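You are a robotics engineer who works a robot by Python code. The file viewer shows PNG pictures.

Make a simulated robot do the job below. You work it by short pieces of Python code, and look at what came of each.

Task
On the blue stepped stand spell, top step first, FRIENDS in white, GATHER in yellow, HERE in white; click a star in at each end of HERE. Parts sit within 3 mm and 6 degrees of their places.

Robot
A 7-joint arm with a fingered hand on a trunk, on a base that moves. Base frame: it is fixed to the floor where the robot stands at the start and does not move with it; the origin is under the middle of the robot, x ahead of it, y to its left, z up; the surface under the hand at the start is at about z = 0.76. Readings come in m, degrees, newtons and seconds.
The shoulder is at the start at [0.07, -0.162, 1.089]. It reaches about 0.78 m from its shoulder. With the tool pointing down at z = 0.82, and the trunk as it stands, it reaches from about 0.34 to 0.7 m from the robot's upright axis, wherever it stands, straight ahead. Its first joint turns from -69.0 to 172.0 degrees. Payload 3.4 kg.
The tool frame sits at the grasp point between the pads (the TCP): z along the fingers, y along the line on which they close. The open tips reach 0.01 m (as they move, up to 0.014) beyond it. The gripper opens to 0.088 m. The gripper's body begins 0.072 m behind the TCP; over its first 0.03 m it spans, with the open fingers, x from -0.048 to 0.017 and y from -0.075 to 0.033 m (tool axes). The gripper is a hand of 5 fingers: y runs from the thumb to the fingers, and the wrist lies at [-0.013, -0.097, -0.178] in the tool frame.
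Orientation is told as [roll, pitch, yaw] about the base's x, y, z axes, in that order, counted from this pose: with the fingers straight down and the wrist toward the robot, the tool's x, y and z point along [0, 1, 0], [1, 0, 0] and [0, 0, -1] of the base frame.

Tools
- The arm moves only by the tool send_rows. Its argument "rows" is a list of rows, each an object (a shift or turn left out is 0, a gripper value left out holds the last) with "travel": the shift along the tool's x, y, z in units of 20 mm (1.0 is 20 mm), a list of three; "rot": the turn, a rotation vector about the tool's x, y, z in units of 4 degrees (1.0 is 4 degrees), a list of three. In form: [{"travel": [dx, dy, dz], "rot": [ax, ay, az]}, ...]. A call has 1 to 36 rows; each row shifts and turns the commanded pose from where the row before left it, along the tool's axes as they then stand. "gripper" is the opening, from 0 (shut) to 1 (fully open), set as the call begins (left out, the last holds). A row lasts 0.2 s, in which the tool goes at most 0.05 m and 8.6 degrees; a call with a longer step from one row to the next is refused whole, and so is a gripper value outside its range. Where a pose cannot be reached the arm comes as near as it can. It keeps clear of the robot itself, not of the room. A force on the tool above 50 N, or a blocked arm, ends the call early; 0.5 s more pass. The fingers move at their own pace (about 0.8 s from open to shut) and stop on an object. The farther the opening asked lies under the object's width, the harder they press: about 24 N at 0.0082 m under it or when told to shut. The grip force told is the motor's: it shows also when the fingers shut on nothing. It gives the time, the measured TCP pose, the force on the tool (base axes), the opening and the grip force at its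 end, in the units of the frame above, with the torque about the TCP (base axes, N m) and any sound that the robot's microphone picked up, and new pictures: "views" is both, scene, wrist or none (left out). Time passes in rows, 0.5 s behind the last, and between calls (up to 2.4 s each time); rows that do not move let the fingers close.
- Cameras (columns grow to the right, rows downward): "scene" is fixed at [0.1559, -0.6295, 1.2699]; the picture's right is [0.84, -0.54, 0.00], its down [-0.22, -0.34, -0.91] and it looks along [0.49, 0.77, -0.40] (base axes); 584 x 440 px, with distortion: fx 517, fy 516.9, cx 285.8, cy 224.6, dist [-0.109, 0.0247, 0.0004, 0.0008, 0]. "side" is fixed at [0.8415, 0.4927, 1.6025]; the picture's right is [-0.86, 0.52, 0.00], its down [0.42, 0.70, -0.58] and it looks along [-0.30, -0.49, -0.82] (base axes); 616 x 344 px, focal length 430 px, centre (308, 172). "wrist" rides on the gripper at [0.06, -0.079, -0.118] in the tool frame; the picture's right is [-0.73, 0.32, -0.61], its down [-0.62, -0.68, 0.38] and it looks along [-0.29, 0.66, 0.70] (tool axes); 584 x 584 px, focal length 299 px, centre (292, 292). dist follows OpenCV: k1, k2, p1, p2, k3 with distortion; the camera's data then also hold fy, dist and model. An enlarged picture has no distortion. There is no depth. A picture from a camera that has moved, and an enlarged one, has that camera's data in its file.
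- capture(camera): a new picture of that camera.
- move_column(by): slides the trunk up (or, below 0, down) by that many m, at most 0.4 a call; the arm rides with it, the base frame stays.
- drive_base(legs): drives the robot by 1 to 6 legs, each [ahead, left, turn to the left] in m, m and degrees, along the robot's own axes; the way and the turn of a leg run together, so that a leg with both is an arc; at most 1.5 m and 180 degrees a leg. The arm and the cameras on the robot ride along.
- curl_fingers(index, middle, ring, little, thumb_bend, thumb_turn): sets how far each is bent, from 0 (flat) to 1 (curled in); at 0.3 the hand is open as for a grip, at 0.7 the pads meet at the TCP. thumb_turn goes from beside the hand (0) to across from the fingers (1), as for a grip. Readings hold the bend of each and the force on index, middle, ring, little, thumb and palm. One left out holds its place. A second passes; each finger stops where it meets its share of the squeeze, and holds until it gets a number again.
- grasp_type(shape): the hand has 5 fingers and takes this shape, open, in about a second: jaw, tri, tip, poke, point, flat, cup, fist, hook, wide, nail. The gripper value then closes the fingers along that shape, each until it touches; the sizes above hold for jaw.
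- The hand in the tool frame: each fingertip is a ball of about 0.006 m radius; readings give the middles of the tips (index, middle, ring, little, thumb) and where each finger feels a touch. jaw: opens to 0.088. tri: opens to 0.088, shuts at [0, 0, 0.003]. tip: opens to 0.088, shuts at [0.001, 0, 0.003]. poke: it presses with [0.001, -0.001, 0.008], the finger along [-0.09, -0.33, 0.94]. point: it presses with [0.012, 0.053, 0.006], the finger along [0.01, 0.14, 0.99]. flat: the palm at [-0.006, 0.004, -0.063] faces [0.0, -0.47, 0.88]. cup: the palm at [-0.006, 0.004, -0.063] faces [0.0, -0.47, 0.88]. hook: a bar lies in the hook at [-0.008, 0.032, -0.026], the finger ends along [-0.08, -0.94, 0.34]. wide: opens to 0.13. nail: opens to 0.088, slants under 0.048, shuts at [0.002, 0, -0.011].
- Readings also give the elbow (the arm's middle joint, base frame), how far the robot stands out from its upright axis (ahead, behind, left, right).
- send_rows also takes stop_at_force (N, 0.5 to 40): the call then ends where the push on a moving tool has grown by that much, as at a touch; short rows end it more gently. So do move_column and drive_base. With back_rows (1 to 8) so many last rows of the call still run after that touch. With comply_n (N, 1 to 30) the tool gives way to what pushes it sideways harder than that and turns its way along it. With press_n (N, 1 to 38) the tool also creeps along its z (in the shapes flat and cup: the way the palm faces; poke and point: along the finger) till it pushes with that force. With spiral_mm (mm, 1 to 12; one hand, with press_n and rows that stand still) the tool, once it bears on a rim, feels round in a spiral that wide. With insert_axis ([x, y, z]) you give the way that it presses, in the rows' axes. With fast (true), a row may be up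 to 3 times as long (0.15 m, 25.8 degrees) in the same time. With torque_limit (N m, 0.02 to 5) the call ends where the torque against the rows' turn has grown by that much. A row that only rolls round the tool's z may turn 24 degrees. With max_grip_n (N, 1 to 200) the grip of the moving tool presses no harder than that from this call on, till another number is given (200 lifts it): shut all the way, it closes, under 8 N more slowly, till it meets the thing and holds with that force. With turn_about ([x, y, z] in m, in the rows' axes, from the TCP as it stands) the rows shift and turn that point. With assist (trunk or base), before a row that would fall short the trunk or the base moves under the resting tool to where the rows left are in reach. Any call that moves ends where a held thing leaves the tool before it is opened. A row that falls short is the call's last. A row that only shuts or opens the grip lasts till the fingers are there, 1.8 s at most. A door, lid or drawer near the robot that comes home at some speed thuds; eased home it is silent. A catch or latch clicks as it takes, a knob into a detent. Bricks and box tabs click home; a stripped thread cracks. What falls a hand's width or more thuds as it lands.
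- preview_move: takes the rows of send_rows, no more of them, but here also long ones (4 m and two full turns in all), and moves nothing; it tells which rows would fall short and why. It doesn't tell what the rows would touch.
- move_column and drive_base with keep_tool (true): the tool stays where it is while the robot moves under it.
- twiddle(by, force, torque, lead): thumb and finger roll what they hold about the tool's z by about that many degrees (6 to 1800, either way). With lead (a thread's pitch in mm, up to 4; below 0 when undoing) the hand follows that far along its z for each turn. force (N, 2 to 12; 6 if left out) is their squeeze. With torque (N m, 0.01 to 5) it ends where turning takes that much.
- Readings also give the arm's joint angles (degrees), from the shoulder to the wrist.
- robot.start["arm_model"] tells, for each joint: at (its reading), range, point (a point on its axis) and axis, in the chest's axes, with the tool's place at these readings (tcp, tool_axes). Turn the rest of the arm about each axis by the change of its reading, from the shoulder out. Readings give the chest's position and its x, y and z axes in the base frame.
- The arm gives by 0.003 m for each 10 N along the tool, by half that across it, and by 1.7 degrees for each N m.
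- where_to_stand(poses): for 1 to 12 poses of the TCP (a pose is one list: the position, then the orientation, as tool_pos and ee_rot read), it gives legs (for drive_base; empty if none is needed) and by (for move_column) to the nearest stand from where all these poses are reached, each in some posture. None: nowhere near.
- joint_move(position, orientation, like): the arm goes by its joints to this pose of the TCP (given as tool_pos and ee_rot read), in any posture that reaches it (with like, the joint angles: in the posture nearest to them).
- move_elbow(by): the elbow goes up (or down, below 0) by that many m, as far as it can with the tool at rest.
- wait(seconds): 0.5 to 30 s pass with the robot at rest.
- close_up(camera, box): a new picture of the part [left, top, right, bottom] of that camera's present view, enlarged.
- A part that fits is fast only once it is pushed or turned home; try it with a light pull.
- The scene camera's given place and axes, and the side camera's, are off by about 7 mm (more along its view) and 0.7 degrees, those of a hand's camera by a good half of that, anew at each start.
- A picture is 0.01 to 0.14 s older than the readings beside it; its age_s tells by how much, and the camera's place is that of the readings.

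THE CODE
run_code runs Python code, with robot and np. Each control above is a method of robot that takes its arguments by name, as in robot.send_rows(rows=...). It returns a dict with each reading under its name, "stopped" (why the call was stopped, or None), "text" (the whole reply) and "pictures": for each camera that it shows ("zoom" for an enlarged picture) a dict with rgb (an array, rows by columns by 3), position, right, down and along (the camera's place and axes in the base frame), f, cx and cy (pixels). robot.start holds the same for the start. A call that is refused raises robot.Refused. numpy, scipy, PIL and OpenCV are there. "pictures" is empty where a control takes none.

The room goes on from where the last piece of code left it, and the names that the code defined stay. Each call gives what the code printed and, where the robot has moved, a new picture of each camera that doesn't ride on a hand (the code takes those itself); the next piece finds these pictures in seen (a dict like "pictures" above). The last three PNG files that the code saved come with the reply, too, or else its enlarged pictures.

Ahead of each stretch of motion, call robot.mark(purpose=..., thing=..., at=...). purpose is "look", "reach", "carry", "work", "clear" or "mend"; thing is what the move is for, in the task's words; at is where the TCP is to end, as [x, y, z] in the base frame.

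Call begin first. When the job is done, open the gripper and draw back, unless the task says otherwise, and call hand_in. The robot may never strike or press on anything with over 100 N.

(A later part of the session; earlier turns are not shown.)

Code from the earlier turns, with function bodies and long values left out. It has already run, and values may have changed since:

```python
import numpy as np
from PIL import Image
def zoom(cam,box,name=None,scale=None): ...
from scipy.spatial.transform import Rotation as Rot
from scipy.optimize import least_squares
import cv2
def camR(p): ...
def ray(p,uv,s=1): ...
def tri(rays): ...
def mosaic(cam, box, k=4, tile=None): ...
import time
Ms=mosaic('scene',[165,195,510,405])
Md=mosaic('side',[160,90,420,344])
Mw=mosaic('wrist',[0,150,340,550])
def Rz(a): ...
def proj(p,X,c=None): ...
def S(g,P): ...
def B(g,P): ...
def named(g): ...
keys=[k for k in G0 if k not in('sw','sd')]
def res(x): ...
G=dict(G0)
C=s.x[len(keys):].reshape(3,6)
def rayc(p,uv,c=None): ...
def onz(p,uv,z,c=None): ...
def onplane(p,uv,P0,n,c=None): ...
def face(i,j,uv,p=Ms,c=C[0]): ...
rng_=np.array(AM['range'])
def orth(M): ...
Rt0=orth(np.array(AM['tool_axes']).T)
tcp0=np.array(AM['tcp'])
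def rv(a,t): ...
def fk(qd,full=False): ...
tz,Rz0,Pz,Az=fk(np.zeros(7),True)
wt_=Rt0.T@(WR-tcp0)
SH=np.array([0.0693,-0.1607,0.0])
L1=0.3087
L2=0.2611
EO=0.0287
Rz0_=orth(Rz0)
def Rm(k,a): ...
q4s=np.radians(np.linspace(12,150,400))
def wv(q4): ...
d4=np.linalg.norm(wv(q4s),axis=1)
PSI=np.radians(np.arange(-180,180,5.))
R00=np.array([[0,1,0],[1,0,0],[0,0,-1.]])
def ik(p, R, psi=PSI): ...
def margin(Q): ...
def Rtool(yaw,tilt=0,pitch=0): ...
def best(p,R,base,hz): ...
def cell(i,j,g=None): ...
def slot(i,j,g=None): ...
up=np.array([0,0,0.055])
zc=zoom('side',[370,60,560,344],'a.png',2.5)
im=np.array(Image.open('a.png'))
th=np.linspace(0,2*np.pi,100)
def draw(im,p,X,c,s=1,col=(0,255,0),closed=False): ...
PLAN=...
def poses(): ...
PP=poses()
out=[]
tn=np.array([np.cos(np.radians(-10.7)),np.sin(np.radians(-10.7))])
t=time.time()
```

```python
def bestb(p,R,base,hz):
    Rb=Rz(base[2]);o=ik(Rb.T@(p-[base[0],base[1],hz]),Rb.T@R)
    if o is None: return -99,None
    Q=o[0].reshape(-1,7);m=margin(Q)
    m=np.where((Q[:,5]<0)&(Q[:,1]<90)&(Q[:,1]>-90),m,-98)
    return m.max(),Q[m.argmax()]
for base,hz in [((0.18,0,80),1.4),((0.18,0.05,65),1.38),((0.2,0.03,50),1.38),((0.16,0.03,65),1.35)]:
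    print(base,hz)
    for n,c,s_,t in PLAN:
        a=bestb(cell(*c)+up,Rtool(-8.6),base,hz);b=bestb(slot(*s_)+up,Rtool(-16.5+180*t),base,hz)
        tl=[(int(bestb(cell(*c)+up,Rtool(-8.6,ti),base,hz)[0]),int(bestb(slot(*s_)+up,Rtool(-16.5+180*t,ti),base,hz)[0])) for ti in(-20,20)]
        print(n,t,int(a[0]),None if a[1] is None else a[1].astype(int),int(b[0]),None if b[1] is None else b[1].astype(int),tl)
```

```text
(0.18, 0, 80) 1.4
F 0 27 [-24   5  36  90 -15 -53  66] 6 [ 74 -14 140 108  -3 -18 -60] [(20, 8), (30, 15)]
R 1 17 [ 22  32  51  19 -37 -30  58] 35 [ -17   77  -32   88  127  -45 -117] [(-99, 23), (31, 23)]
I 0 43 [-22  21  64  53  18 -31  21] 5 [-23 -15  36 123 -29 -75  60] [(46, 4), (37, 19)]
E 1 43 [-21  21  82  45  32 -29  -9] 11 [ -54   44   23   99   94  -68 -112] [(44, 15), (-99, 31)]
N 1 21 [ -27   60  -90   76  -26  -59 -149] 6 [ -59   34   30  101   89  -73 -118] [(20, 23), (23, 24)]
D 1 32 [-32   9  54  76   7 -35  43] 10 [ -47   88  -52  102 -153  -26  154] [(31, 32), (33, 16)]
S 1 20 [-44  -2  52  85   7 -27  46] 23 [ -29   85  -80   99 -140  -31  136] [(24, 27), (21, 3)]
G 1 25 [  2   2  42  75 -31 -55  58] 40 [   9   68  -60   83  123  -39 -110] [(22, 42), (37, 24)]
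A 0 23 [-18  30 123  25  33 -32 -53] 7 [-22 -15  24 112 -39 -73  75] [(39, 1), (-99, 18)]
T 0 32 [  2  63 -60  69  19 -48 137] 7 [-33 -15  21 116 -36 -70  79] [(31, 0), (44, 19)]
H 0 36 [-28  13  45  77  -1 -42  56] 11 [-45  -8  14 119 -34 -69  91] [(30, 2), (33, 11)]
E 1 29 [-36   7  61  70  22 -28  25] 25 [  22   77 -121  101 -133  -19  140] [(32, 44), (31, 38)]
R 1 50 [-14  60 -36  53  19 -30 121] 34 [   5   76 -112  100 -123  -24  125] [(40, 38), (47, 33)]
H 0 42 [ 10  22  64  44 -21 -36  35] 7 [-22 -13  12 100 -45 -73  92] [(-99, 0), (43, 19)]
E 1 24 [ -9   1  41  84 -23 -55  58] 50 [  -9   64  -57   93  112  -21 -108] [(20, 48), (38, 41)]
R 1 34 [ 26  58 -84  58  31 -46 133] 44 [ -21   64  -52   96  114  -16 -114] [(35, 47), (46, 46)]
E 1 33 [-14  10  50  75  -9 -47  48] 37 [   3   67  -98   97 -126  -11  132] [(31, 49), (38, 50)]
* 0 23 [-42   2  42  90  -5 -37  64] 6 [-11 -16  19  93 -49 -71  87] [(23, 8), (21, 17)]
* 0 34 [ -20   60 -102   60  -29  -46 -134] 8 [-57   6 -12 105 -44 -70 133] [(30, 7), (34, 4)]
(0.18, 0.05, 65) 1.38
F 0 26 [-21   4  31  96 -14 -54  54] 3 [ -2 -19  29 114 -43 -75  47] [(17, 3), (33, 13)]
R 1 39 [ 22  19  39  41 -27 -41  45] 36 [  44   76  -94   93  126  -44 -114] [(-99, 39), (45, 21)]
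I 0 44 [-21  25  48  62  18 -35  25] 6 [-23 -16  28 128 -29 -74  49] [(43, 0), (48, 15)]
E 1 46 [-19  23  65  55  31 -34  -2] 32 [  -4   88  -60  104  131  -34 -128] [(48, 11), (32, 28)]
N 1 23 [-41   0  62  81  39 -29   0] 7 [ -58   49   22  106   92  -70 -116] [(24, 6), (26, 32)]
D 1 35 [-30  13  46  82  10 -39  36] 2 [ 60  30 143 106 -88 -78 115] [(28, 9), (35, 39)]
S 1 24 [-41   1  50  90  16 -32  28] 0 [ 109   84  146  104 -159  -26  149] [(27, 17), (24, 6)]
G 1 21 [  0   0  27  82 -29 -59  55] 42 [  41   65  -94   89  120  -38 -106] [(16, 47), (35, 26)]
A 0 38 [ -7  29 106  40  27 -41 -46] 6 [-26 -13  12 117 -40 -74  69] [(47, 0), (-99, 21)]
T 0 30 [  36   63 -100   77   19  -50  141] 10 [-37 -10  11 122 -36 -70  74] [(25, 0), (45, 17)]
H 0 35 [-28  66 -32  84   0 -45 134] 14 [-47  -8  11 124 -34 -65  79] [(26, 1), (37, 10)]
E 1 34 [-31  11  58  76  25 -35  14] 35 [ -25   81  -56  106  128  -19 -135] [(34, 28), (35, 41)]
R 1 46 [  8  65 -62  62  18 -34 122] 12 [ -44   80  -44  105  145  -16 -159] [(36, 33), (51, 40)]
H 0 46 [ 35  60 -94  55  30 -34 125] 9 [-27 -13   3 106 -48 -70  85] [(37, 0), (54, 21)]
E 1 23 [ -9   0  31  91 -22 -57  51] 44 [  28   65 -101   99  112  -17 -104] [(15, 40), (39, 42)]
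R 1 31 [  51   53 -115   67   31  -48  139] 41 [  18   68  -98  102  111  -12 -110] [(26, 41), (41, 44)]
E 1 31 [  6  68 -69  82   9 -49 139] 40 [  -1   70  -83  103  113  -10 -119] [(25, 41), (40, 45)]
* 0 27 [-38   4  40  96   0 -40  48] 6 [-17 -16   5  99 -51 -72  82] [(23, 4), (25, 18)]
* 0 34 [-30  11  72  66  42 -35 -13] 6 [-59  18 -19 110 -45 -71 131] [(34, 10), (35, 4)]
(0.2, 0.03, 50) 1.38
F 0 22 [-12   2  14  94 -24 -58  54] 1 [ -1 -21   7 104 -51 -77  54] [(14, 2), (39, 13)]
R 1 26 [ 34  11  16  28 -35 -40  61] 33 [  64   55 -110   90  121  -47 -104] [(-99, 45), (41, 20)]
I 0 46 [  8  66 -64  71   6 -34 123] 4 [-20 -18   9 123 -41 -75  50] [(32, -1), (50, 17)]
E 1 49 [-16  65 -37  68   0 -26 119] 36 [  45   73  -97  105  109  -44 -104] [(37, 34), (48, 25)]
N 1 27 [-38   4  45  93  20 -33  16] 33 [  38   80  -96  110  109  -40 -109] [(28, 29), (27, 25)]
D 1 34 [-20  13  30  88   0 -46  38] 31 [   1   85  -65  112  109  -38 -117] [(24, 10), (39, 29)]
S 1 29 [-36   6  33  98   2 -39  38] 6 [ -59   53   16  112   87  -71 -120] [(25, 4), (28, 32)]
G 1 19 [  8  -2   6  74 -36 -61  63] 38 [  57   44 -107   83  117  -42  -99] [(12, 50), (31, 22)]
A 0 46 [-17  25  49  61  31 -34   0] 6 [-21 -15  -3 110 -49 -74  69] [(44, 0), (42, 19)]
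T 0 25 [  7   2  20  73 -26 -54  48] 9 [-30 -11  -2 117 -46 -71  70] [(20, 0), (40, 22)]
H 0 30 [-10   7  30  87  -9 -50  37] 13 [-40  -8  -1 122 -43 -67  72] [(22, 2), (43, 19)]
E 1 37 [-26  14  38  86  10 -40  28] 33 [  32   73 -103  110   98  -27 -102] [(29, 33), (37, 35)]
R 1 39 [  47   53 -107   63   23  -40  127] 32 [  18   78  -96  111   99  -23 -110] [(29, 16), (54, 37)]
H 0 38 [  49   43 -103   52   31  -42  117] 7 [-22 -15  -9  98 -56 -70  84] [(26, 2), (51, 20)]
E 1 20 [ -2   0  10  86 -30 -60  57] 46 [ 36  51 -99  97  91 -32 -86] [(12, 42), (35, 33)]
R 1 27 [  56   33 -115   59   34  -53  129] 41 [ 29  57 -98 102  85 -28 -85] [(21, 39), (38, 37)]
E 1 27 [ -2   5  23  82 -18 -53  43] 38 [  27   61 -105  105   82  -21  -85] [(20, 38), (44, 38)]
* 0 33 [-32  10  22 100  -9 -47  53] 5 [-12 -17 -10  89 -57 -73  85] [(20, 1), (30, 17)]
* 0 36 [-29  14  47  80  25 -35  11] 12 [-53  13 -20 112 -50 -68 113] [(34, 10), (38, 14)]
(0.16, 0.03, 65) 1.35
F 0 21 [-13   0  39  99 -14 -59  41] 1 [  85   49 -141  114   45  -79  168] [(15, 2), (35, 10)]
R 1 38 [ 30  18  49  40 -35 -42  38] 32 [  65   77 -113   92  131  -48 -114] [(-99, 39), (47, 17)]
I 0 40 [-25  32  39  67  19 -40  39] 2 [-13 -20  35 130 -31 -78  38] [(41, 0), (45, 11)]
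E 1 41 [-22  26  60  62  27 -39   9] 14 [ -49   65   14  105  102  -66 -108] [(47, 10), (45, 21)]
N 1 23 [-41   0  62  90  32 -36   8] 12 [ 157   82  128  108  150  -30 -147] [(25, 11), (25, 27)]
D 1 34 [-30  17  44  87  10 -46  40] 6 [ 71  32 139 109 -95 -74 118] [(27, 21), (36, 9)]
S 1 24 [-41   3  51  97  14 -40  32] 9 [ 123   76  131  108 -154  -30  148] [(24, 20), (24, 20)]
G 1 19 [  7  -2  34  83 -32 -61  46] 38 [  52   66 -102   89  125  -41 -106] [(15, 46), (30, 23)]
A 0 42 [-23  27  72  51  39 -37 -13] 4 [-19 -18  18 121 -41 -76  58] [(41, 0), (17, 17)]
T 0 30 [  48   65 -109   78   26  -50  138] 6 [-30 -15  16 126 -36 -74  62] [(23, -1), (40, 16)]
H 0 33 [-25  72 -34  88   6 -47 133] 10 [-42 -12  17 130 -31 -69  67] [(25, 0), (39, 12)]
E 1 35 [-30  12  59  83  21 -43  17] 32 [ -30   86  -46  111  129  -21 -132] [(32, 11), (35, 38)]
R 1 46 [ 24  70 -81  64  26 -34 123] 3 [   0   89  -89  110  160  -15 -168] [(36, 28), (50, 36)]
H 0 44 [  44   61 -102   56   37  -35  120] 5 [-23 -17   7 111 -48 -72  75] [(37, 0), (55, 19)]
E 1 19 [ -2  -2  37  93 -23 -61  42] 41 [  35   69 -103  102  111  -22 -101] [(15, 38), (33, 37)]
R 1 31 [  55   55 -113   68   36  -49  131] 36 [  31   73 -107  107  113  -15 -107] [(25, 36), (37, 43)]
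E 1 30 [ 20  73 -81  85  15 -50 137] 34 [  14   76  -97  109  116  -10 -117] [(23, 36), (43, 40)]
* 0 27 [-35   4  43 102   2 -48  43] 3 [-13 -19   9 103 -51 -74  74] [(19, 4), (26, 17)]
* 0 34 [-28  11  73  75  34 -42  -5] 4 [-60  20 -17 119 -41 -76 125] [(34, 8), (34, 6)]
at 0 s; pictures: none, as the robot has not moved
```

```python
def Rread(r): return Rot.from_euler('xyz',r['ee_rot'],degrees=True).as_matrix()@R00
def eul(R): return Rot.from_matrix(R@R00.T).as_euler('xyz',degrees=True).tolist()
def torows(p0,R0,path):
    rows=[]
    for p,R in path:
        rows.append({'travel':(R0.T@(np.array(p)-p0)/0.02).tolist(),'rot':(Rot.from_matrix(R0.T@R).as_rotvec(degrees=True)/4).tolist()});p0=np.array(p,float);R0=R
    return rows
last=robot.start
def emu(path,base,hz):
    Rb=Rz(base[2]);cp=np.array(last['chest position']);hd=Rz(last['robot x, y, heading'][2])
    P=[(cp+hd@Rb.T@(p-[base[0],base[1],hz]),hd@Rb.T@R) for p,R in path]
    return robot.preview_move(rows=torows(np.array(last['tool_pos']),Rread(last),P))
ZH=1.0
def hi(p,z=ZH): return np.array([p[0],p[1],z])
def job(k,ti=0):
    n,c,s_,t=PLAN[k];a=cell(*c)+up;b=slot(*s_)+up
    P=[(hi(a),Rtool(-8.6,ti)),(a,Rtool(-8.6,ti)),(hi(a),Rtool(-8.6,ti))]
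    if t: P.append((hi((a+b)/2),Rtool(77,ti)))
    P+=[(hi(b),Rtool(-16.5+180*t,ti)),(b,Rtool(-16.5+180*t,ti)),(hi(b),Rtool(-16.5+180*t,ti))]
    if t: P.append((hi((a+b)/2),Rtool(77,ti)))
    return P
r=emu(job(0)+job(1),(0.2,0.03,50),1.38);print(r)
r=emu(job(0,15)+job(1),(0.2,0.03,50),1.38);print(r)
```

```text
{'stopped': None, 'text': 'would fall short: row 1, 2, 4 (row 1: joint 4 at its end (1 is at the shoulder); short by 0.248 m and 25.0 degrees; another posture of the arm reaches the last pose; with assist the robot looks for a place from which the rows are in reach)\nfingertips at the last pose, as now bent (base frame): [[0.484, -0.268, 0.708], [0.491, -0.28, 0.707], [0.498, -0.292, 0.71], [0.502, -0.304, 0.726], [0.398, -0.317, 0.709]]', 'would fall short': 'row 1, 2, 4 (row 1: joint 4 at its end (1 is at the shoulder); short by 0.248 m and 25.0 degrees; another posture of the arm reaches the last pose; with assist the robot looks for a place from which the rows are in reach)', 'fingertips at the last pose, as now bent (base frame)': [[0.484, -0.268, 0.708], [0.491, -0.28, 0.707], [0.498, -0.292, 0.71], [0.502, -0.304, 0.726], [0.398, -0.317, 0.709]], 'pictures': {}}
{'stopped': None, 'text': 'would fall short: row 1, 2, 4, 5, 6 (row 1: joint 4 at its end (1 is at the shoulder); short by 0.319 m and 34.0 degrees; another posture of the arm reaches the last pose; with assist the robot looks for a place from which the rows are in reach)\nfingertips at the last pose, as now bent (base frame): [[0.484, -0.268, 0.708], [0.491, -0.28, 0.707], [0.498, -0.292, 0.71], [0.502, -0.304, 0.726], [0.398, -0.317, 0.709]]', 'would fall short': 'row 1, 2, 4, 5, 6 (row 1: joint 4 at its end (1 is at the shoulder); short by 0.319 m and 34.0 degrees; another posture of the arm reaches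 the last pose; with assist the robot looks for a place from which the rows are in reach)', 'fingertips at the last pose, as now bent (base frame)': [[0.484, -0.268, 0.708], [0.491, -0.28, 0.707], [0.498, -0.292, 0.71], [0.502, -0.304, 0.726], [0.398, -0.317, 0.709]], 'pictures': {}}
at 0 s; pictures: scene, side
```

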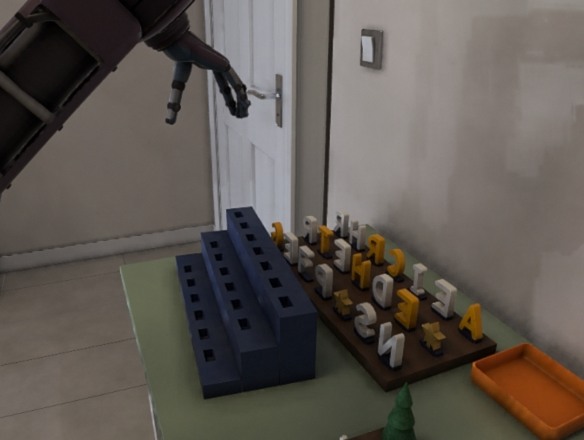

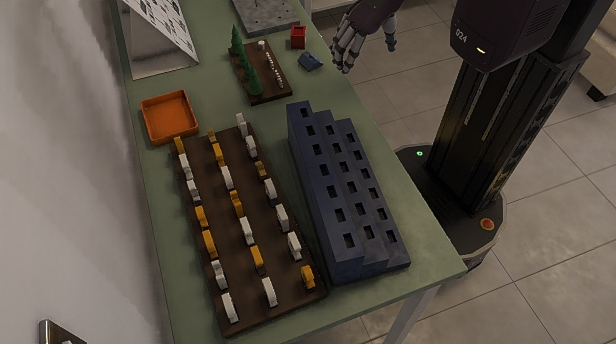

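```python
def fam(p,R,base,hz):
    Rb=Rz(base[2]);o=ik(Rb.T@(p-[base[0],base[1],hz]),Rb.T@R)
    if o is None: return -99,None
    Q=o[0].reshape(-1,7);m=np.minimum(margin(Q),Q[:,3]-12)
    m=np.where((Q[:,5]<0)&(Q[:,1]<85)&(Q[:,1]>-90)&(Q[:,2]<-20),m,-98)
    return m.max(),Q[m.argmax()]
def colclear(base):
    c=np.array([[-0.065,-0.135,0],[-0.175,-0.135,0],[-0.065,0.135,0]])@Rz(base[2]).T+[base[0],base[1],0]
    return 0.311-(c[:,:2]@tn).max()
def evalstand(base,hz,tilts=(0,-15,15,-30,30),cut=-10):
    ms=[];ts=[]
    for n,c,s_,t in PLAN:
        bm=(-200,0)
        for ti in tilts:
            m=fam(cell(*c)+up,Rtool(-8.6,ti),base,hz)[0]
            if m>bm[0]: m=min(m,fam(slot(*s_)+up,Rtool(-16.5+180*t,ti),base,hz)[0])
            if m>bm[0]: bm=(m,ti)
            if m>15:break
        ms.append(bm[0]);ts.append(bm[1])
        if bm[0]<cut: return None
    return np.array(ms),ts
t=time.time();out=[]
for x in (0.08,0.12,0.16,0.2,0.24,0.28):
  for y in (-0.1,-0.05,0,0.05,0.1):
    for hd in (0,15,30,45,60,75):
      if colclear((x,y,hd))<0.035 or np.hypot(x-0.41,y-0.30)<0.3: continue
      for hz in (1.25,1.3,1.35,1.4):
        e=evalstand((x,y,hd),hz)
        if e is not None: out.append((e[0].min(),np.sort(e[0])[:5].mean(),x,y,hd,hz,e))
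out.sort(key=lambda a:-a[0]);print(time.time()-t)
for o in out[:14]: print(np.round(o[:6],2),o[6][0].astype(int),o[6][1])
```

```text
14.831598997116089
[15.08 15.85  0.2   0.05 30.    1.35] [16 16 16 27 27 27 25 16 26 15 19 31 28 17 23 26 23 23 15] [30, 15, 30, 0, 0, 0, 0, 0, 30, 15, 30, 0, 0, 15, 15, 0, 0, 30, 0]
[13.68 15.59  0.24  0.05 30.    1.35] [16 29 13 31 26 23 22 21 26 19 16 25 23 16 21 21 17 22 15] [30, 0, 30, 0, 0, 0, 0, 15, 30, 15, 15, 0, 0, 15, 15, 0, 0, 30, 15]
[13.32 16.23  0.24  0.   30.    1.35] [13 19 18 30 28 18 19 20 21 16 19 25 23 22 21 22 17 17 16] [30, 15, 30, 0, 0, 0, 0, 15, 30, 15, 15, 0, 0, 30, 15, 0, 0, 30, 15]
[11.51 15.    0.2   0.05 45.    1.4 ] [16 14 19 35 24 36 30 19 11 27 15 38 38 20 16 30 28 17 17] [30, 15, 30, 0, 0, 0, 0, 0, 15, 30, 15, 0, 0, 15, 0, 0, 0, 15, 15]
[11.47 16.29  0.24  0.05 30.    1.4 ] [22 11 25 33 33 32 31 17 19 23 24 36 34 19 18 27 23 15 17] [30, 15, 30, 0, 0, 0, 0, 0, 15, 15, 15, 0, 0, 15, 0, 0, 0, 15, 0]
[10.29 13.92  0.28  0.   15.    1.35] [12 14 22 29 27 17 19 10 21 16 23 22 23 21 20 23 17 16 16] [30, 15, 30, 0, 0, 0, 0, 15, 30, 15, 15, 0, 0, 30, 15, 15, 0, 30, 0]
[ 9.59 14.85  0.24  0.05 15.    1.35] [16  9 18 26 27 24 23 15 15 19 18 29 27 18 24 21 20 22 17] [30, 15, 30, 0, 0, 0, 0, 0, 15, 15, 15, 0, 0, 15, 15, 0, 0, 30, 0]
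[ 8.86 11.38  0.2   0.05 15.    1.3 ] [ 9  8 12 22 21 22 17 16 20 15 10 27 24 25 18 22 21 19 18] [30, 15, 30, 0, 0, 0, 0, 0, 30, 30, 30, 0, 0, 30, 15, 0, 0, 30, 30]
[ 8.68 11.71  0.24  0.05 15.    1.3 ] [10 20  8 26 25 19 17 15 20 14 10 21 17 15 17 19 15 20 19] [30, 0, 30, 0, 0, 0, 0, 15, 30, 15, 0, 0, 0, 15, 15, 0, 0, 30, 30]
[ 7.48 10.75  0.24  0.   30.    1.3 ] [ 7 27  8 28 21 21 16 13 16 14 10 17 18 19 21 17 19 15 13] [30, 0, 30, 0, 0, 15, 15, 15, 30, 30, 30, 0, 15, 30, 30, 0, 15, 30, 30]
[ 7.41 11.95  0.28  0.   15.    1.3 ] [ 7 19 12 26 19 22 15 12 17 18 13 25 19 19 17 20 17 14 20] [30, 15, 30, 0, 0, 15, 15, 15, 30, 30, 30, 15, 15, 30, 30, 15, 15, 30, 30]
[ 7.23 11.63  0.24  0.   15.    1.3 ] [ 7 12 13 26 20 16 19 11 18 19 13 20 19 20 16 15 15 15 15] [30, 15, 30, 0, 0, 0, 15, 0, 30, 30, 15, 0, 0, 30, 15, 0, 0, 30, 15]
[ 6.92 11.38  0.2   0.05 45.    1.35] [ 6 31  9 33 16 26 17 15 19 19 18 27 26 25 19 24 23 15 10] [30, 0, 30, 0, 0, 15, 30, 0, 30, 30, 30, 0, 0, 30, 15, 0, 0, 30, 15]
[ 6.84 12.31  0.2   0.   45.    1.35] [ 6 20  6 34 25 25 25 15 17 20 19 28 25 22 17 25 21 19 14] [30, 15, 30, 0, 0, 0, 15, 0, 30, 30, 30, 0, 0, 30, 15, 0, 0, 30, 30]
at 0 s; pictures: none, as the robot has not moved
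```

```python
from scipy.ndimage import map_coordinates,gaussian_filter
def boxsegs(lo,hi_):
    c=np.array([[(lo,hi_)[(k>>a)&1][a] for a in range(3)] for k in range(8)])
    return [(c[k],c[k|(1<<a)]) for k in range(8) for a in range(3) if not k&(1<<a)]
def standsegs(g):
    e,d,h,L,bk=g['e'],g['d'],g['h'],g['L'],g['bk'];zt=g['zt']-g['sz'];sg=[]
    for i in range(3):
        f=-e-i*d;b=bk if i==0 else f+d;z=-i*h;zl=z-h if i<2 else zt
        sg+=[([f,-L,z],[f,L,z])]
        for s_ in(-1,1): sg+=[([f,s_*L,z],[b,s_*L,z]),([f,s_*L,z],[f,s_*L,zl])]
    sg+=[([bk,-L,0],[bk,L,0])]+[([bk,s_*L,0],[bk,s_*L,zt]) for s_ in(-1,1)]
    return S(g,np.array(sg).reshape(-1,3)).reshape(-1,2,3)
def boardsegs(g):
    W,L=g['bW'],g['bL'];zt=g['zt']-g['bz']
    sg=[([-W,-L,0],[-W,L,0]),([W,-L,0],[W,L,0]),([-W,-L,0],[W,-L,0]),([-W,L,0],[W,L,0])]
    return B(g,np.array(sg).reshape(-1,3)).reshape(-1,2,3)
def allsegs(g): return np.concatenate([standsegs(g),boardsegs(g)])
occ_board={(i,j) for i in range(3) for j in range(7)};occ_stand=set()
def boxes(g,letters=True):
    e,d,h,L,bk=g['e'],g['d'],g['h'],g['L'],g['bk'];zt=g['zt']-g['sz'];o=np.array([g['sx'],g['sy'],g['sz']]);R=Rz(g['syaw']);m=0.0005
    Bx=[(o,R,np.array([-e-i*d+m,-L+m,zt]),np.array([bk-m,L-m,-i*h-m])) for i in range(3)]
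    Bx.append((np.array([g['bx'],g['by'],g['bz']]),Rz(g['byaw']),np.array([-g['bW']+m,-g['bL']+m,-0.02]),np.array([g['bW']-m,g['bL']-m,-m])))
    if letters:
        lo,hi_=np.array([-0.009,-0.023,0]),np.array([0.009,0.023,0.063])
        Bx+=[(cell(*c,g),Rz(g['byaw']),lo,hi_) for c in occ_board]+[(slot(*c,g),R,lo,hi_) for c in occ_stand]
    return Bx
def visible(X,cam,Bx):
    v=np.ones(len(X),bool)
    for o,R,lo,hi_ in Bx:
        a=(X-o)@R;d=(cam-o)@R-a;d=np.where(abs(d)<1e-9,1e-9,d)
        t1=(lo-a)/d;t2=(hi_-a)/d;tn_=np.minimum(t1,t2).max(1);tf=np.maximum(t1,t2).min(1)
        v&=~((tn_<tf)&(tf>0)&(tn_<1))
    return v
def prep(p):
    if 'g' not in p: p['g']=cv2.GaussianBlur(np.sqrt(p['rgb'].astype(np.float32)+4),(0,0),0.8)
    return p['g']
def findedges(p,uv,tg,w,minq=0.06,half=4):
    g=prep(p);n=np.c_[-tg[:,1],tg[:,0]];s=np.arange(-w-1,w+1.01,0.5);a=np.arange(-half,half+1.)
    XY=uv[:,None,None,:]+s[None,:,None,None]*n[:,None,None,:]+a[None,None,:,None]*tg[:,None,None,:]
    pr=np.stack([map_coordinates(g[...,k],[XY[...,1],XY[...,0]],order=1,mode='nearest').mean(2) for k in range(3)],-1)
    gr=np.linalg.norm(pr[:,4:]-pr[:,:-4],axis=2)/2;s=s[2:-2]
    i=gr.argmax(1);ok=(i>0)&(i<len(s)-1);i=i.clip(1,len(s)-2);k=np.arange(len(i))
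    y0,y1,y2=gr[k,i-1],gr[k,i],gr[k,i+1];off=s[i]+0.5*0.5*(y0-y2)/np.minimum(y0-2*y1+y2,-1e-9)
    H,W=g.shape[:2];ok&=(y1>minq)&(uv[:,0]>w+8)&(uv[:,0]<W-w-8)&(uv[:,1]>w+8)&(uv[:,1]<H-w-8)
    return uv+off[:,None]*n,n,ok,y1
def measure(p,c,g,w,step=0.005):
    sg=allsegs(g);idx=[];ts=[]
    for k,(a,b) in enumerate(sg):
        n=int(np.linalg.norm(b-a)/step);idx+=[k]*n;ts+=list((np.arange(n)+0.5)/n)
    idx=np.array(idx);ts=np.array(ts)[:,None];X=sg[idx,0]*(1-ts)+sg[idx,1]*ts
    v=visible(X,np.array(p['position']),boxes(g))&(((X-p['position'])@p['along'])>0.03)
    idx,ts,X=idx[v],ts[v],X[v];uv=proj(p,X,c);tg=proj(p,X+1e-3*(sg[idx,1]-sg[idx,0]),c)-uv;tg/=np.linalg.norm(tg,axis=1)[:,None]
    m,n,ok,q=findedges(p,uv,tg,w)
    return idx[ok],ts[ok],m[ok],n[ok]
def eres(p,c,sg,M):
    idx,ts,m,n=M;return ((proj(p,sg[idx,0]*(1-ts)+sg[idx,1]*ts,c)-m)*n).sum(1)
PRI=np.array([[.004]*2+[.008]+[.007]*3]*2+[[.0023]*2+[.004]+[.004]*3])
for w in (6,3):
    MM=[measure(p,c,G,w) for p,c in zip((Ms,Md,Mw),C)]
    def res2(x):
        g=dict(G);g.update(zip(keys,x[:len(keys)]));Cc=x[len(keys):].reshape(3,6);sg=allsegs(g)
        return np.concatenate([res(x)*0.5]+[eres(p,c,sg,M) for p,c,M in zip((Ms,Md,Mw),Cc,MM)]+[(Cc/PRI).ravel()*0.9])
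    s=least_squares(res2,np.r_[[G[k] for k in keys],C.ravel()],x_scale='jac',loss='cauchy')
    G.update(zip(keys,s.x));C=s.x[len(keys):].reshape(3,6)
    print([(len(M[0]),np.median(abs(eres(p,c,allsegs(G),M))).round(2)) for p,c,M in zip((Ms,Md,Mw),C,MM)])
print({k:round(float(v),4) for k,v in G.items()});print(C)
def rectify(p,c,O,U,V,ur,vr,res=0.0002):
    u=np.arange(ur[0],ur[1],res);v=np.arange(vr[0],vr[1],res);uu,vv=np.meshgrid(u,v)
    uv=proj(p,O+uu.reshape(-1,1)*U+vv.reshape(-1,1)*V,c).astype(np.float32)
    return cv2.remap(p['rgb'],uv[:,0].reshape(uu.shape),uv[:,1].reshape(uu.shape),cv2.INTER_CUBIC)
def gam(im,g=0.6): return (255*(im/255.)**g).astype(np.uint8)
Rb_=Rz(G['byaw']);rows_=[]
for i in (2,1,0):
    row=[]
    for j in range(7):
        im=gam(rectify(Ms,C[0],cell(i,j)-Rb_[:,0]*G['fd'],-Rb_[:,1],-Rb_[:,2],(-0.026,0.026),(-0.066,0.004),0.00025),0.7).copy()
        for u in range(-20,21,10): 
            for v in range(0,61,10): cv2.circle(im,(int((u+26)*4),int((66-v)*4)),1,(255,0,0),-1)
        row.append(im)
    rows_.append(np.hstack(row))
Image.fromarray(np.vstack(rows_)).save('a.png')
Rs_=Rz(G['syaw']);rows_=[]
for i in range(3):
    row=[]
    for j in range(6):
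        im=gam(rectify(Mw,C[2],slot(i,j),-Rs_[:,1],-Rs_[:,0],(-0.02,0.02),(-0.015,0.015),0.000166),0.5).copy()
        for u in (-15,-10,-5,0,5,10,15): 
            for v in (-10,-5,0,5,10): cv2.circle(im,(int((u+20)*6.02),int((15-v)*6.02)),1,(255,0,0),-1)
        row.append(im)
    rows_.append(np.hstack(row))
Image.fromarray(np.vstack(rows_)).save('b.png')
```

```text
[(541, np.float64(0.27)), (706, np.float64(0.21)), (455, np.float64(0.25))]
[(543, np.float64(0.26)), (708, np.float64(0.2)), (452, np.float64(0.22))]
{'sx': 0.5472, 'sy': 0.0574, 'sz': 0.8766, 'syaw': -16.5527, 'p': 0.0561, 'd': 0.055, 'h': 0.0461, 'L': 0.2043, 'e': 0.0195, 'bk': 0.035, 'zt': 0.7603, 'sw': 0.0125, 'sd': 0.008, 'bx': 0.7298, 'by': -0.0016, 'bz': 0.7798, 'byaw': -8.5467, 'bL': 0.2444, 'bW': 0.1049, 'bp': 0.0698, 'br': 0.0782, 'fw': 0.0203, 'fd': 0.0066, 'fh': 0.0064, 'bo': 0.0001}
[[ 0.003  -0.0002  0.0026  0.0057  0.0076 -0.0029]
 [-0.0011 -0.0012 -0.0005  0.0023 -0.0069  0.0036]
 [-0.001   0.0003 -0.0022  0.0057  0.0079  0.0009]]
at 0 s; pictures: a.png, b.png
```

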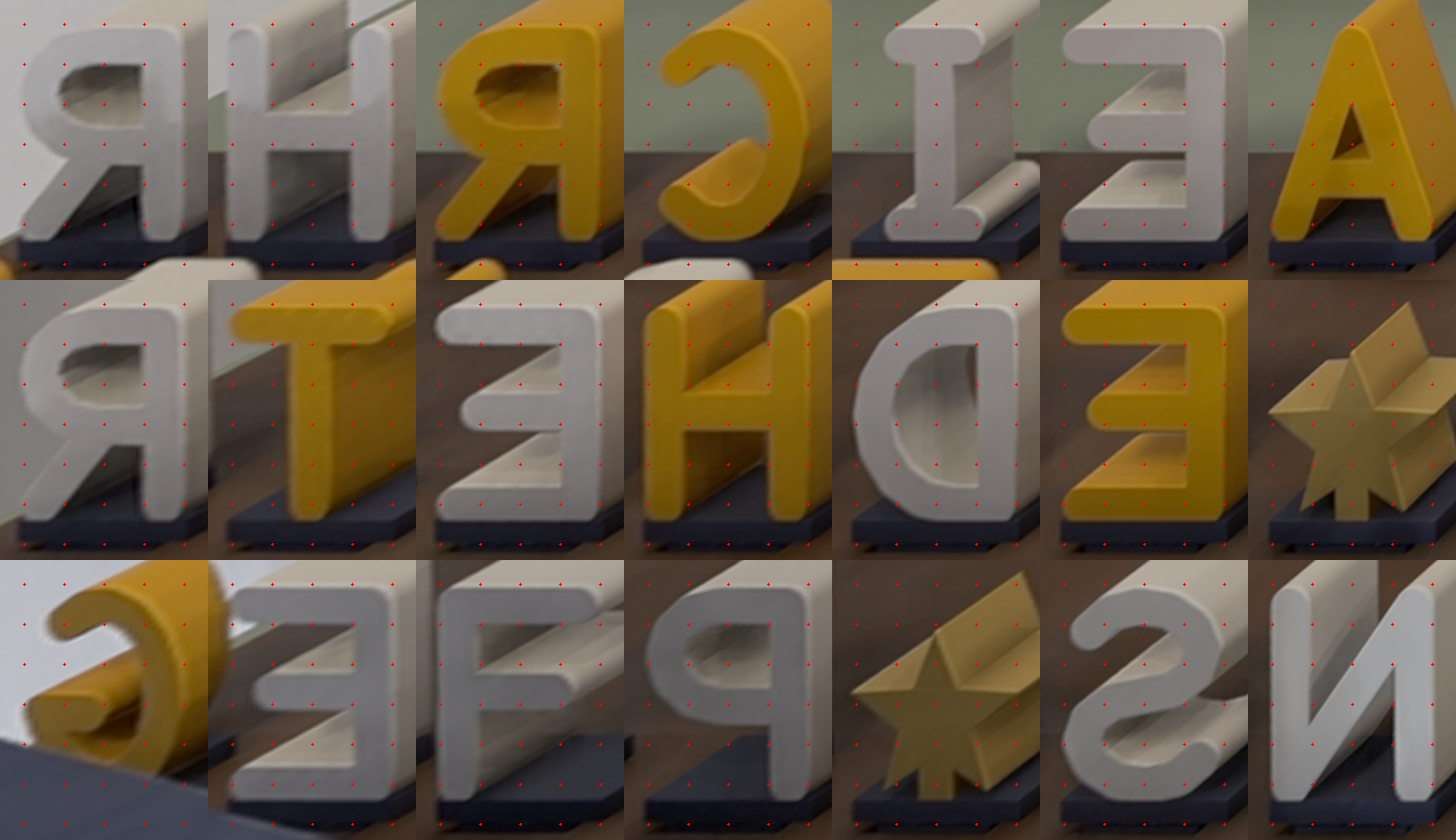

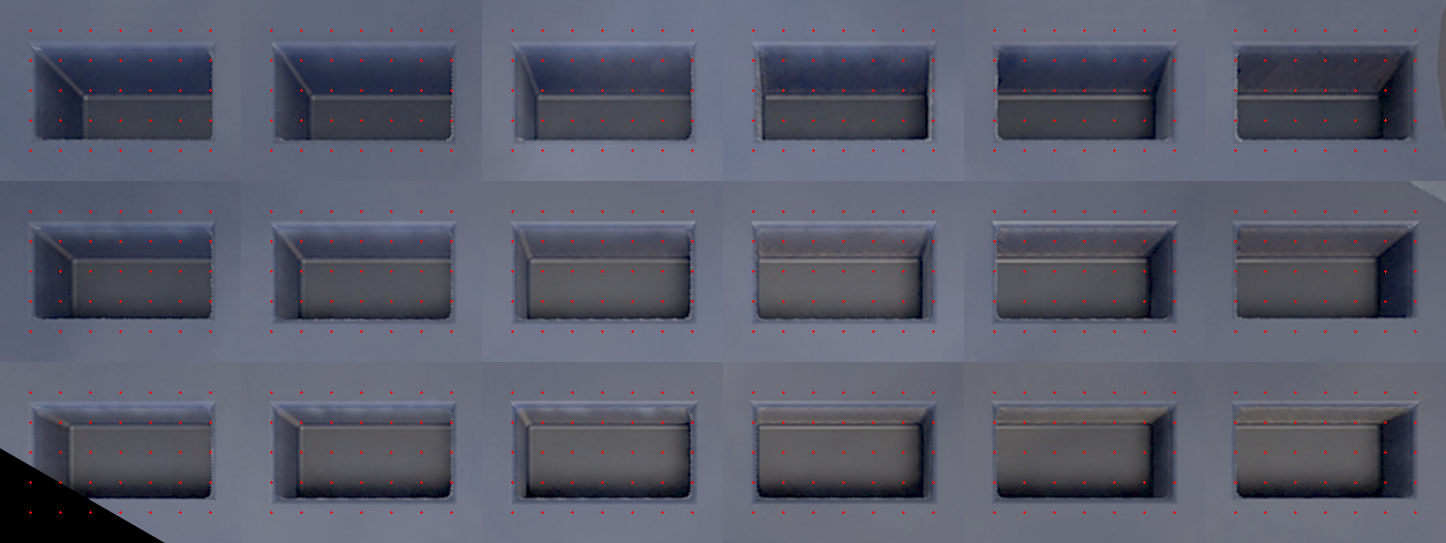

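```python
BASE=(0.22,0.04,33);HZ=1.37
print(colclear(BASE),evalstand(BASE,HZ,(0,15,25)))
def short(r): return r['text'].split('\nfingertips')[0]
def lead(base,hz):
    p=np.array([base[0],base[1],0])+Rz(base[2])@[0.455,0.045,0]
    return [(p+[0,0,hz+0.033-d],Rtool(base[2])) for d in (0.07,0.14,0.21,0.28)]
def dens(P,dl=0.12,da=30):
    out=[P[0]]
    for (p,R),(p2,R2) in zip(P[:-1],P[1:]):
        v=Rot.from_matrix(R.T@R2).as_rotvec();n=int(np.ceil(max(np.linalg.norm(p2-p)/dl,np.degrees(np.linalg.norm(v))/da,1)))
        out+=[(p+(p2-p)*k/n,R@Rot.from_rotvec(v*k/n).as_matrix()) for k in range(1,n+1)]
    return out
for k in range(19):
  for ti in ((0,15) if PLAN[k][3] else (0,15,25)):
    P=dens(lead(BASE,HZ)+job(k,ti),0.15,45)
    print(k,PLAN[k][0],ti,len(P),short(emu(P,BASE,HZ))[:150])
```

```text
0.05597558836457378 (array([14.7854, 20.8653, 13.9747, 30.5046, 31.2962, 27.6053, 28.058 , 15.7731, 16.6654, 19.3999, 19.4188, 32.0228, 29.5258, 16.9445, 25.3121, 25.2987, 21.8257,
       20.3715, 15.144 ]), [25, 15, 25, 0, 0, 0, 0, 0, 15, 15, 15, 0, 0, 15, 15, 0, 0, 25, 0])
0 F 0 14 every row is in reach
0 F 15 14 would fall short: row 11, 12, 13, 14 (row 11: joint 3, 6, 7 at its end (1 is at the shoulder); short by 0.027 m and 2.0 degrees; the last pose is in r
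0 F 25 14 would fall short: row 11, 12, 13, 14 (row 11: joint 6, 7 at its end (1 is at the shoulder); short by 0.037 m and 2.0 degrees; the last pose is in reac
1 R 0 19 every row is in reach
1 R 15 19 every row is in reach
2 I 0 17 would fall short: row 14, 15, 16, 17 (row 14: joint 3, 6 at its end (1 is at the shoulder); short by 0.031 m and 1.0 degrees; the last pose is in reac
2 I 15 17 would fall short: row 14, 15, 16, 17 (row 14: joint 3, 6 at its end (1 is at the shoulder); short by 0.01 m and 1.0 degrees; the last pose is in reach
2 I 25 17 would fall short: row 15 (row 15: joint 6 at its end (1 is at the shoulder); short by 0.087 m and 3.0 degrees; another posture of the arm reaches the 
3 E 0 20 every row is in reach
3 E 15 20 would fall short: row 15, 16, 17, 18, 19, 20 (row 15: joint 1 at its end (1 is at the shoulder); short by 0.03 m and 16.0 degrees; another posture of 
4 N 0 20 would fall short: row 6, 7, 8, 9, 10, 11, 12, 13, 14, 15 (row 6: joint 4, 6 at its end (1 is at the shoulder); short by 0.077 m and 5.0 degrees; anoth
4 N 15 20 would fall short: row 6, 7, 8, 9, 10 (row 6: joint 4, 6 at its end (1 is at the shoulder); short by 0.091 m and 8.0 degrees; another posture of the ar
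5 D 0 19 every row is in reach
5 D 15 19 every row is in reach
6 S 0 20 would fall short: row 6, 7, 8, 9 (row 6: joint 3, 4, 6 at its end (1 is at the shoulder); short by 0.011 m and 1.0 degrees; another posture of the arm
6 S 15 20 would fall short: row 6, 7, 8, 9 (row 6: joint 4, 6 at its end (1 is at the shoulder); short by 0.037 m and 4.0 degrees; another posture of the arm re
7 G 0 18 would fall short: row 13 (row 13: joint 3 at its end (1 is at the shoulder); short by 0.005 m and 6.0 degrees; another posture of the arm reaches the 
7 G 15 18 every row is in reach
8 A 0 18 would fall short: row 14, 15, 16, 17, 18 (row 14: joint 3, 6 at its end (1 is at the shoulder); short by 0.008 m and 0.0 degrees; another posture of t
8 A 15 18 would fall short: row 15, 16, 17, 18 (row 15: joint 6 at its end (1 is at the shoulder); short by 0.074 m and 2.0 degrees; the last pose is in reach w
8 A 25 18 would fall short: row 9, 10, 11, 12, 15, 16, 18 (row 9: joint 3 at its end (1 is at the shoulder); short by 0.069 m and 0.0 degrees; the last pose is 
9 T 0 14 would fall short: row 12, 13, 14 (row 12: joint 3, 6 at its end (1 is at the shoulder); short by 0.121 m and 4.0 degrees; the last pose is in reach wi
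9 T 15 14 would fall short: row 11, 12, 13, 14 (row 11: joint 3, 6, 7 at its end (1 is at the shoulder); short by 0.019 m and 1.0 degrees; the last pose is in r
9 T 25 14 would fall short: row 11, 12, 13, 14 (row 11: joint 6, 7 at its end (1 is at the shoulder); short by 0.023 m and 1.0 degrees; another posture of the a
10 H 0 15 would fall short: row 12, 13, 14, 15 (row 12: joint 3, 6 at its end (1 is at the shoulder); short by 0.054 m and 2.0 degrees; the last pose is in reac
10 H 15 15 would fall short: row 12, 13, 14, 15 (row 12: joint 6 at its end (1 is at the shoulder); short by 0.031 m and 1.0 degrees; the last pose is in reach w
10 H 25 15 would fall short: row 13, 15 (row 13: joint 4, 6 at its end (1 is at the shoulder); short by 0.093 m and 3.0 degrees; the last pose is in reach with t
11 E 0 20 would fall short: row 16, 17, 18, 19 (row 16: joint 1 at its end (1 is at the shoulder); short by 0.034 m and 20.0 degrees; another posture of the arm
11 E 15 20 every row is in reach
12 R 0 19 every row is in reach
12 R 15 19 every row is in reach
13 H 0 18 would fall short: row 13, 14, 15, 16, 17, 18 (row 13: joint 3, 6, 7 at its end (1 is at the shoulder); short by 0.012 m and 1.0 degrees; another postu
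13 H 15 18 would fall short: row 13, 14, 15, 16, 17, 18 (row 13: joint 6, 7 at its end (1 is at the shoulder); short by 0.058 m and 2.0 degrees; the last pose is
13 H 25 18 would fall short: row 13, 14, 15, 16, 17, 18 (row 13: joint 6, 7 at its end (1 is at the shoulder); short by 0.07 m and 2.0 degrees; the last pose is 
14 E 0 20 every row is in reach
14 E 15 20 every row is in reach
15 R 0 20 every row is in reach
15 R 15 20 every row is in reach
16 E 0 21 every row is in reach
16 E 15 21 every row is in reach
17 * 0 18 would fall short: row 6, 7, 12, 13, 14, 15, 16, 17, 18 (row 6: joint 3, 6 at its end (1 is at the shoulder); short by 0.043 m and 5.0 degrees; another
17 * 15 18 would fall short: row 12, 13, 14, 15, 16, 17, 18 (row 12: joint 4, 6 at its end (1 is at the shoulder); short by 0.047 m and 1.0 degrees; the last pos
17 * 25 18 would fall short: row 14, 15, 18 (row 14: the arm would meet the robot's body; short by 0.085 m and 2.0 degrees; the last pose is in reach with the tr
18 * 0 19 would fall short: row 14, 15, 16, 19 (row 14: joint 4 at its end (1 is at the shoulder); short by 0.086 m and 2.0 degrees; the last pose is in reach w
18 * 15 19 would fall short: row 10, 14, 15, 16, 19 (row 10: joint 3, 7 at its end (1 is at the shoulder); short by 0.082 m and 0.0 degrees; the last pose is in 
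18 * 25 19 would fall short: row 6, 9, 10, 11, 12, 14, 15 (row 6: joint 4 at its end (1 is at the shoulder); short by 0.044 m and 4.0 degrees; the last pose is i
at 0 s; pictures: scene, side
```

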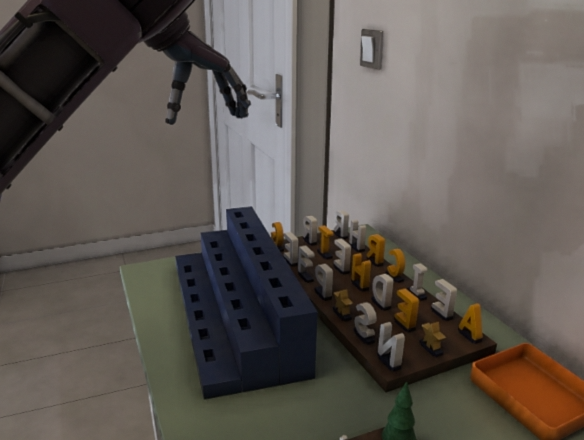

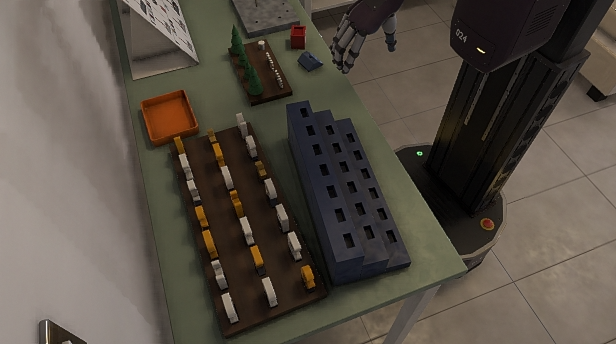

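```python
def ikb(p,R):
    o=ik(p,R)
    if o is None: return None
    Q=o[0][[0,1]].reshape(-1,7) ; Q=o[0].reshape(-1,7)
    m=np.minimum(margin(Q),Q[:,3]-12);k=(Q[:,5]<0)&(abs(Q[:,1])<90)&(m>-10)
    return (Q[k],m[k]) if k.any() else None
def dp(P,jump=28):
    prev=None
    for p,R in P:
        o=ikb(p,R)
        if o is None: return -99
        Q,m=o
        if prev is not None:
            D=abs(Q[:,None]-prev[0][None]).max(2)<jump
            m=np.minimum(m,np.where(D,prev[1][None],-99).max(1))
        prev=(Q,m)
        if m.max()<-20:return -99
    return prev[1].max()
VG={'F':.0547,'R':.0547,'I':.0547,'E':.0547,'N':.05,'D':.0547,'S':.0547,'G':.0547,'A':.046,'T':.0547,'H':.033,'*':.028}
def chestpath(k,ti,base,h1,h2):
    n,c,s_,t=PLAN[k];v=np.array([0,0,VG[n]+0.003]);a=cell(*c)+v;b=slot(*s_)+v;Rb=Rz(base[2])
    zc=(G['sz']+0.025+v[2]) if s_[0]==0 else (G['sz']+0.06+0.025+v[2])
    if s_[0]==0: zc=G['sz']+0.06+0.025+v[2]-0.03
    f=lambda p,yaw,h:(Rb.T@(p-[base[0],base[1],h]),Rb.T@Rtool(yaw,ti))
    P=[f(a,-8.6,h1),f(hi(a,zc),-8.6,h2)]
    if t: P.append(f(hi((a+b)/2,zc),77,h2))
    P+=[f(hi(b,zc),-16.5+180*t,h2),f(b,-16.5+180*t,h2)]
    return P
def evals(base,cut=0,H2=1.44):
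    R_=[]
    for k in (8,1,13,18,17,2,0,9,10,7,4,6,3,5,11,12,14,15,16):
        bm=(-200,)
        for ti in ((0,15) if PLAN[k][3] else (0,15,28)):
            for h1 in (H2,1.38,1.3):
                if ikb(*chestpath(k,ti,base,h1,H2)[0]) is None or ikb(*chestpath(k,ti,base,h1,H2)[0])[1].max()<15: continue
                m=dp(dens(chestpath(k,ti,base,h1,H2),0.04,15))
                if m>bm[0]: bm=(m,ti,h1)
                break
            if bm[0]>18:break
        if bm[0]<cut: return None
        R_.append((k,)+bm)
    return sorted(R_)
t=time.time();out=[]
for x in (0.08,0.12,0.16,0.2):
  for y in (-0.05,0,0.05,0.1):
    for hd in (15,30,45,60):
      if colclear((x,y,hd))<0.035 or np.hypot(x-0.396,y-0.29)<0.29: continue
      e=evals((x,y,hd))
      if e: out.append((min(a[1] for a in e),x,y,hd,e))
out.sort(key=lambda a:-a[0]);print(time.time()-t)
for o in out[:8]: print(np.round(o[:4],2),' '.join(f"{PLAN[a[0]][0]}:{a[1]:.0f}/{a[2]}/{a[3]}" for a in o[4]))
```

```text
21.169334650039673
[ 8.12  0.16  0.1  30.  ] F:23/28/1.44 R:23/0/1.3 I:24/28/1.3 E:26/0/1.38 N:27/0/1.44 D:27/0/1.44 S:23/0/1.44 G:13/0/1.44 A:14/15/1.3 T:11/28/1.38 H:15/28/1.38 E:23/0/1.44 R:24/0/1.38 H:19/28/1.3 E:15/15/1.44 R:22/0/1.38 E:21/0/1.44 *:21/28/1.44 *:8/0/1.38
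[ 8.03  0.16  0.   45.  ] F:19/28/1.44 R:10/15/1.3 I:23/28/1.38 E:23/15/1.38 N:23/0/1.44 D:21/0/1.44 S:20/15/1.44 G:14/0/1.38 A:18/28/1.3 T:14/28/1.44 H:15/28/1.44 E:22/0/1.44 R:23/0/1.38 H:18/28/1.3 E:14/15/1.44 R:21/0/1.3 E:18/0/1.44 *:14/28/1.44 *:8/0/1.44
[ 8.02  0.16 -0.05 60.  ] F:18/28/1.44 R:20/0/1.3 I:22/28/1.38 E:25/0/1.44 N:19/0/1.44 D:20/15/1.44 S:12/15/1.44 G:13/0/1.38 A:14/28/1.3 T:14/28/1.44 H:14/28/1.44 E:16/15/1.44 R:20/15/1.38 H:13/28/1.3 E:12/15/1.44 R:19/0/1.38 E:22/15/1.44 *:12/28/1.44 *:8/0/1.44
[ 7.93  0.12  0.   60.  ] F:21/28/1.44 R:8/15/1.3 I:25/28/1.3 E:25/0/1.38 N:15/0/1.44 D:18/15/1.44 S:9/15/1.44 G:17/0/1.38 A:18/28/1.3 T:12/28/1.38 H:15/28/1.38 E:13/15/1.44 R:11/15/1.38 H:19/28/1.3 E:16/15/1.44 R:26/15/1.38 E:20/15/1.44 *:15/28/1.44 *:8/0/1.38
[ 7.84  0.2   0.05 30.  ] F:20/28/1.44 R:27/0/1.3 I:23/28/1.38 E:26/0/1.44 N:25/0/1.44 D:20/0/1.44 S:22/0/1.44 G:12/15/1.44 A:17/28/1.3 T:12/28/1.44 H:14/28/1.44 E:23/0/1.44 R:20/0/1.38 H:22/28/1.3 E:12/15/1.44 R:19/0/1.38 E:21/15/1.44 *:18/28/1.44 *:8/0/1.44
[ 7.01  0.2   0.   45.  ] F:18/28/1.44 R:28/0/1.3 I:19/28/1.44 E:32/0/1.44 N:19/0/1.44 D:25/15/1.44 S:16/15/1.44 G:11/15/1.44 A:15/28/1.38 T:12/28/1.44 H:14/28/1.44 E:19/15/1.44 R:21/15/1.44 H:17/28/1.38 E:11/15/1.44 R:22/15/1.38 E:17/15/1.44 *:13/28/1.44 *:7/0/1.44
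[ 6.47  0.2   0.   30.  ] F:17/28/1.44 R:6/15/1.3 I:23/28/1.38 E:30/0/1.44 N:25/0/1.44 D:24/15/1.44 S:22/15/1.44 G:13/0/1.38 A:18/28/1.38 T:17/28/1.44 H:16/28/1.44 E:21/0/1.44 R:20/0/1.38 H:17/28/1.3 E:12/15/1.44 R:20/0/1.3 E:22/15/1.44 *:14/28/1.44 *:12/28/1.38
[ 4.91  0.16  0.05 45.  ] F:20/28/1.44 R:28/0/1.3 I:22/28/1.38 E:31/0/1.38 N:18/0/1.44 D:21/0/1.44 S:15/15/1.44 G:13/15/1.44 A:16/28/1.3 T:10/28/1.44 H:14/28/1.44 E:15/0/1.44 R:25/15/1.38 H:19/28/1.3 E:12/15/1.44 R:20/0/1.38 E:22/15/1.44 *:18/28/1.44 *:5/0/1.44
at 0 s; pictures: none, as the robot has not moved
```

```python
robot.mark(purpose='reach',thing='white F',at=(cell(0,2)+[0,0,0.057]).tolist())
last=robot.grasp_type(shape='tri');print(last['text'])
z1=zoom('scene',[130,0,290,140],'a.png',1.5)
Image.fromarray(robot.capture(camera='wrist')['pictures']['wrist']['rgb']).save('b.png')
z1=zoom('side',[310,0,420,85],'c.png',1.5)
```

```text
clock: 0.9
tool_pos: [0.4547, 0.0435, 1.1225]
ee_rot: [0.3, 0.1, -0.2]
contact_force: [-0.1, 0.4, 1.0]
wrist_torque: [0.01, 0.02, 0.02]
width: 0.0862
gripper_force: 0.0
shape: tri
bend: [0.31, 0.3, 0.92, 0.92, 0.3, 0.97]
finger forces: [0.0, 0.0, 0.0, 0.1, 0.0, 0.0]
fingertips: [[0.0067, 0.0491, 0.002], [-0.0074, 0.0496, 0.0034], [-0.0214, -0.007, -0.0419], [-0.0311, -0.0074, -0.0472], [0.0003, -0.0495, 0.0011]]
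joint angles: [134.6, 16.4, -100.1, 101.8, 95.6, -80.8, 84.5]
elbow: [0.2882, -0.2198, 1.2993]
trunk travel left (down, up): [-0.575, 0.365]
robot x, y, heading: [-0.0017, 0.0011, 0.1]
stands out: [0.518, 0.261, 0.261, 0.279]
chest position: [0.0001, -0.0013, 1.0888]
chest axes: [[1.0, 0.0, -0.0007], [0.0, 1.0, 0.0009], [0.0007, -0.0009, 1.0]]
at 1 s; pictures: scene, side, a.png, b.png, c.png
```

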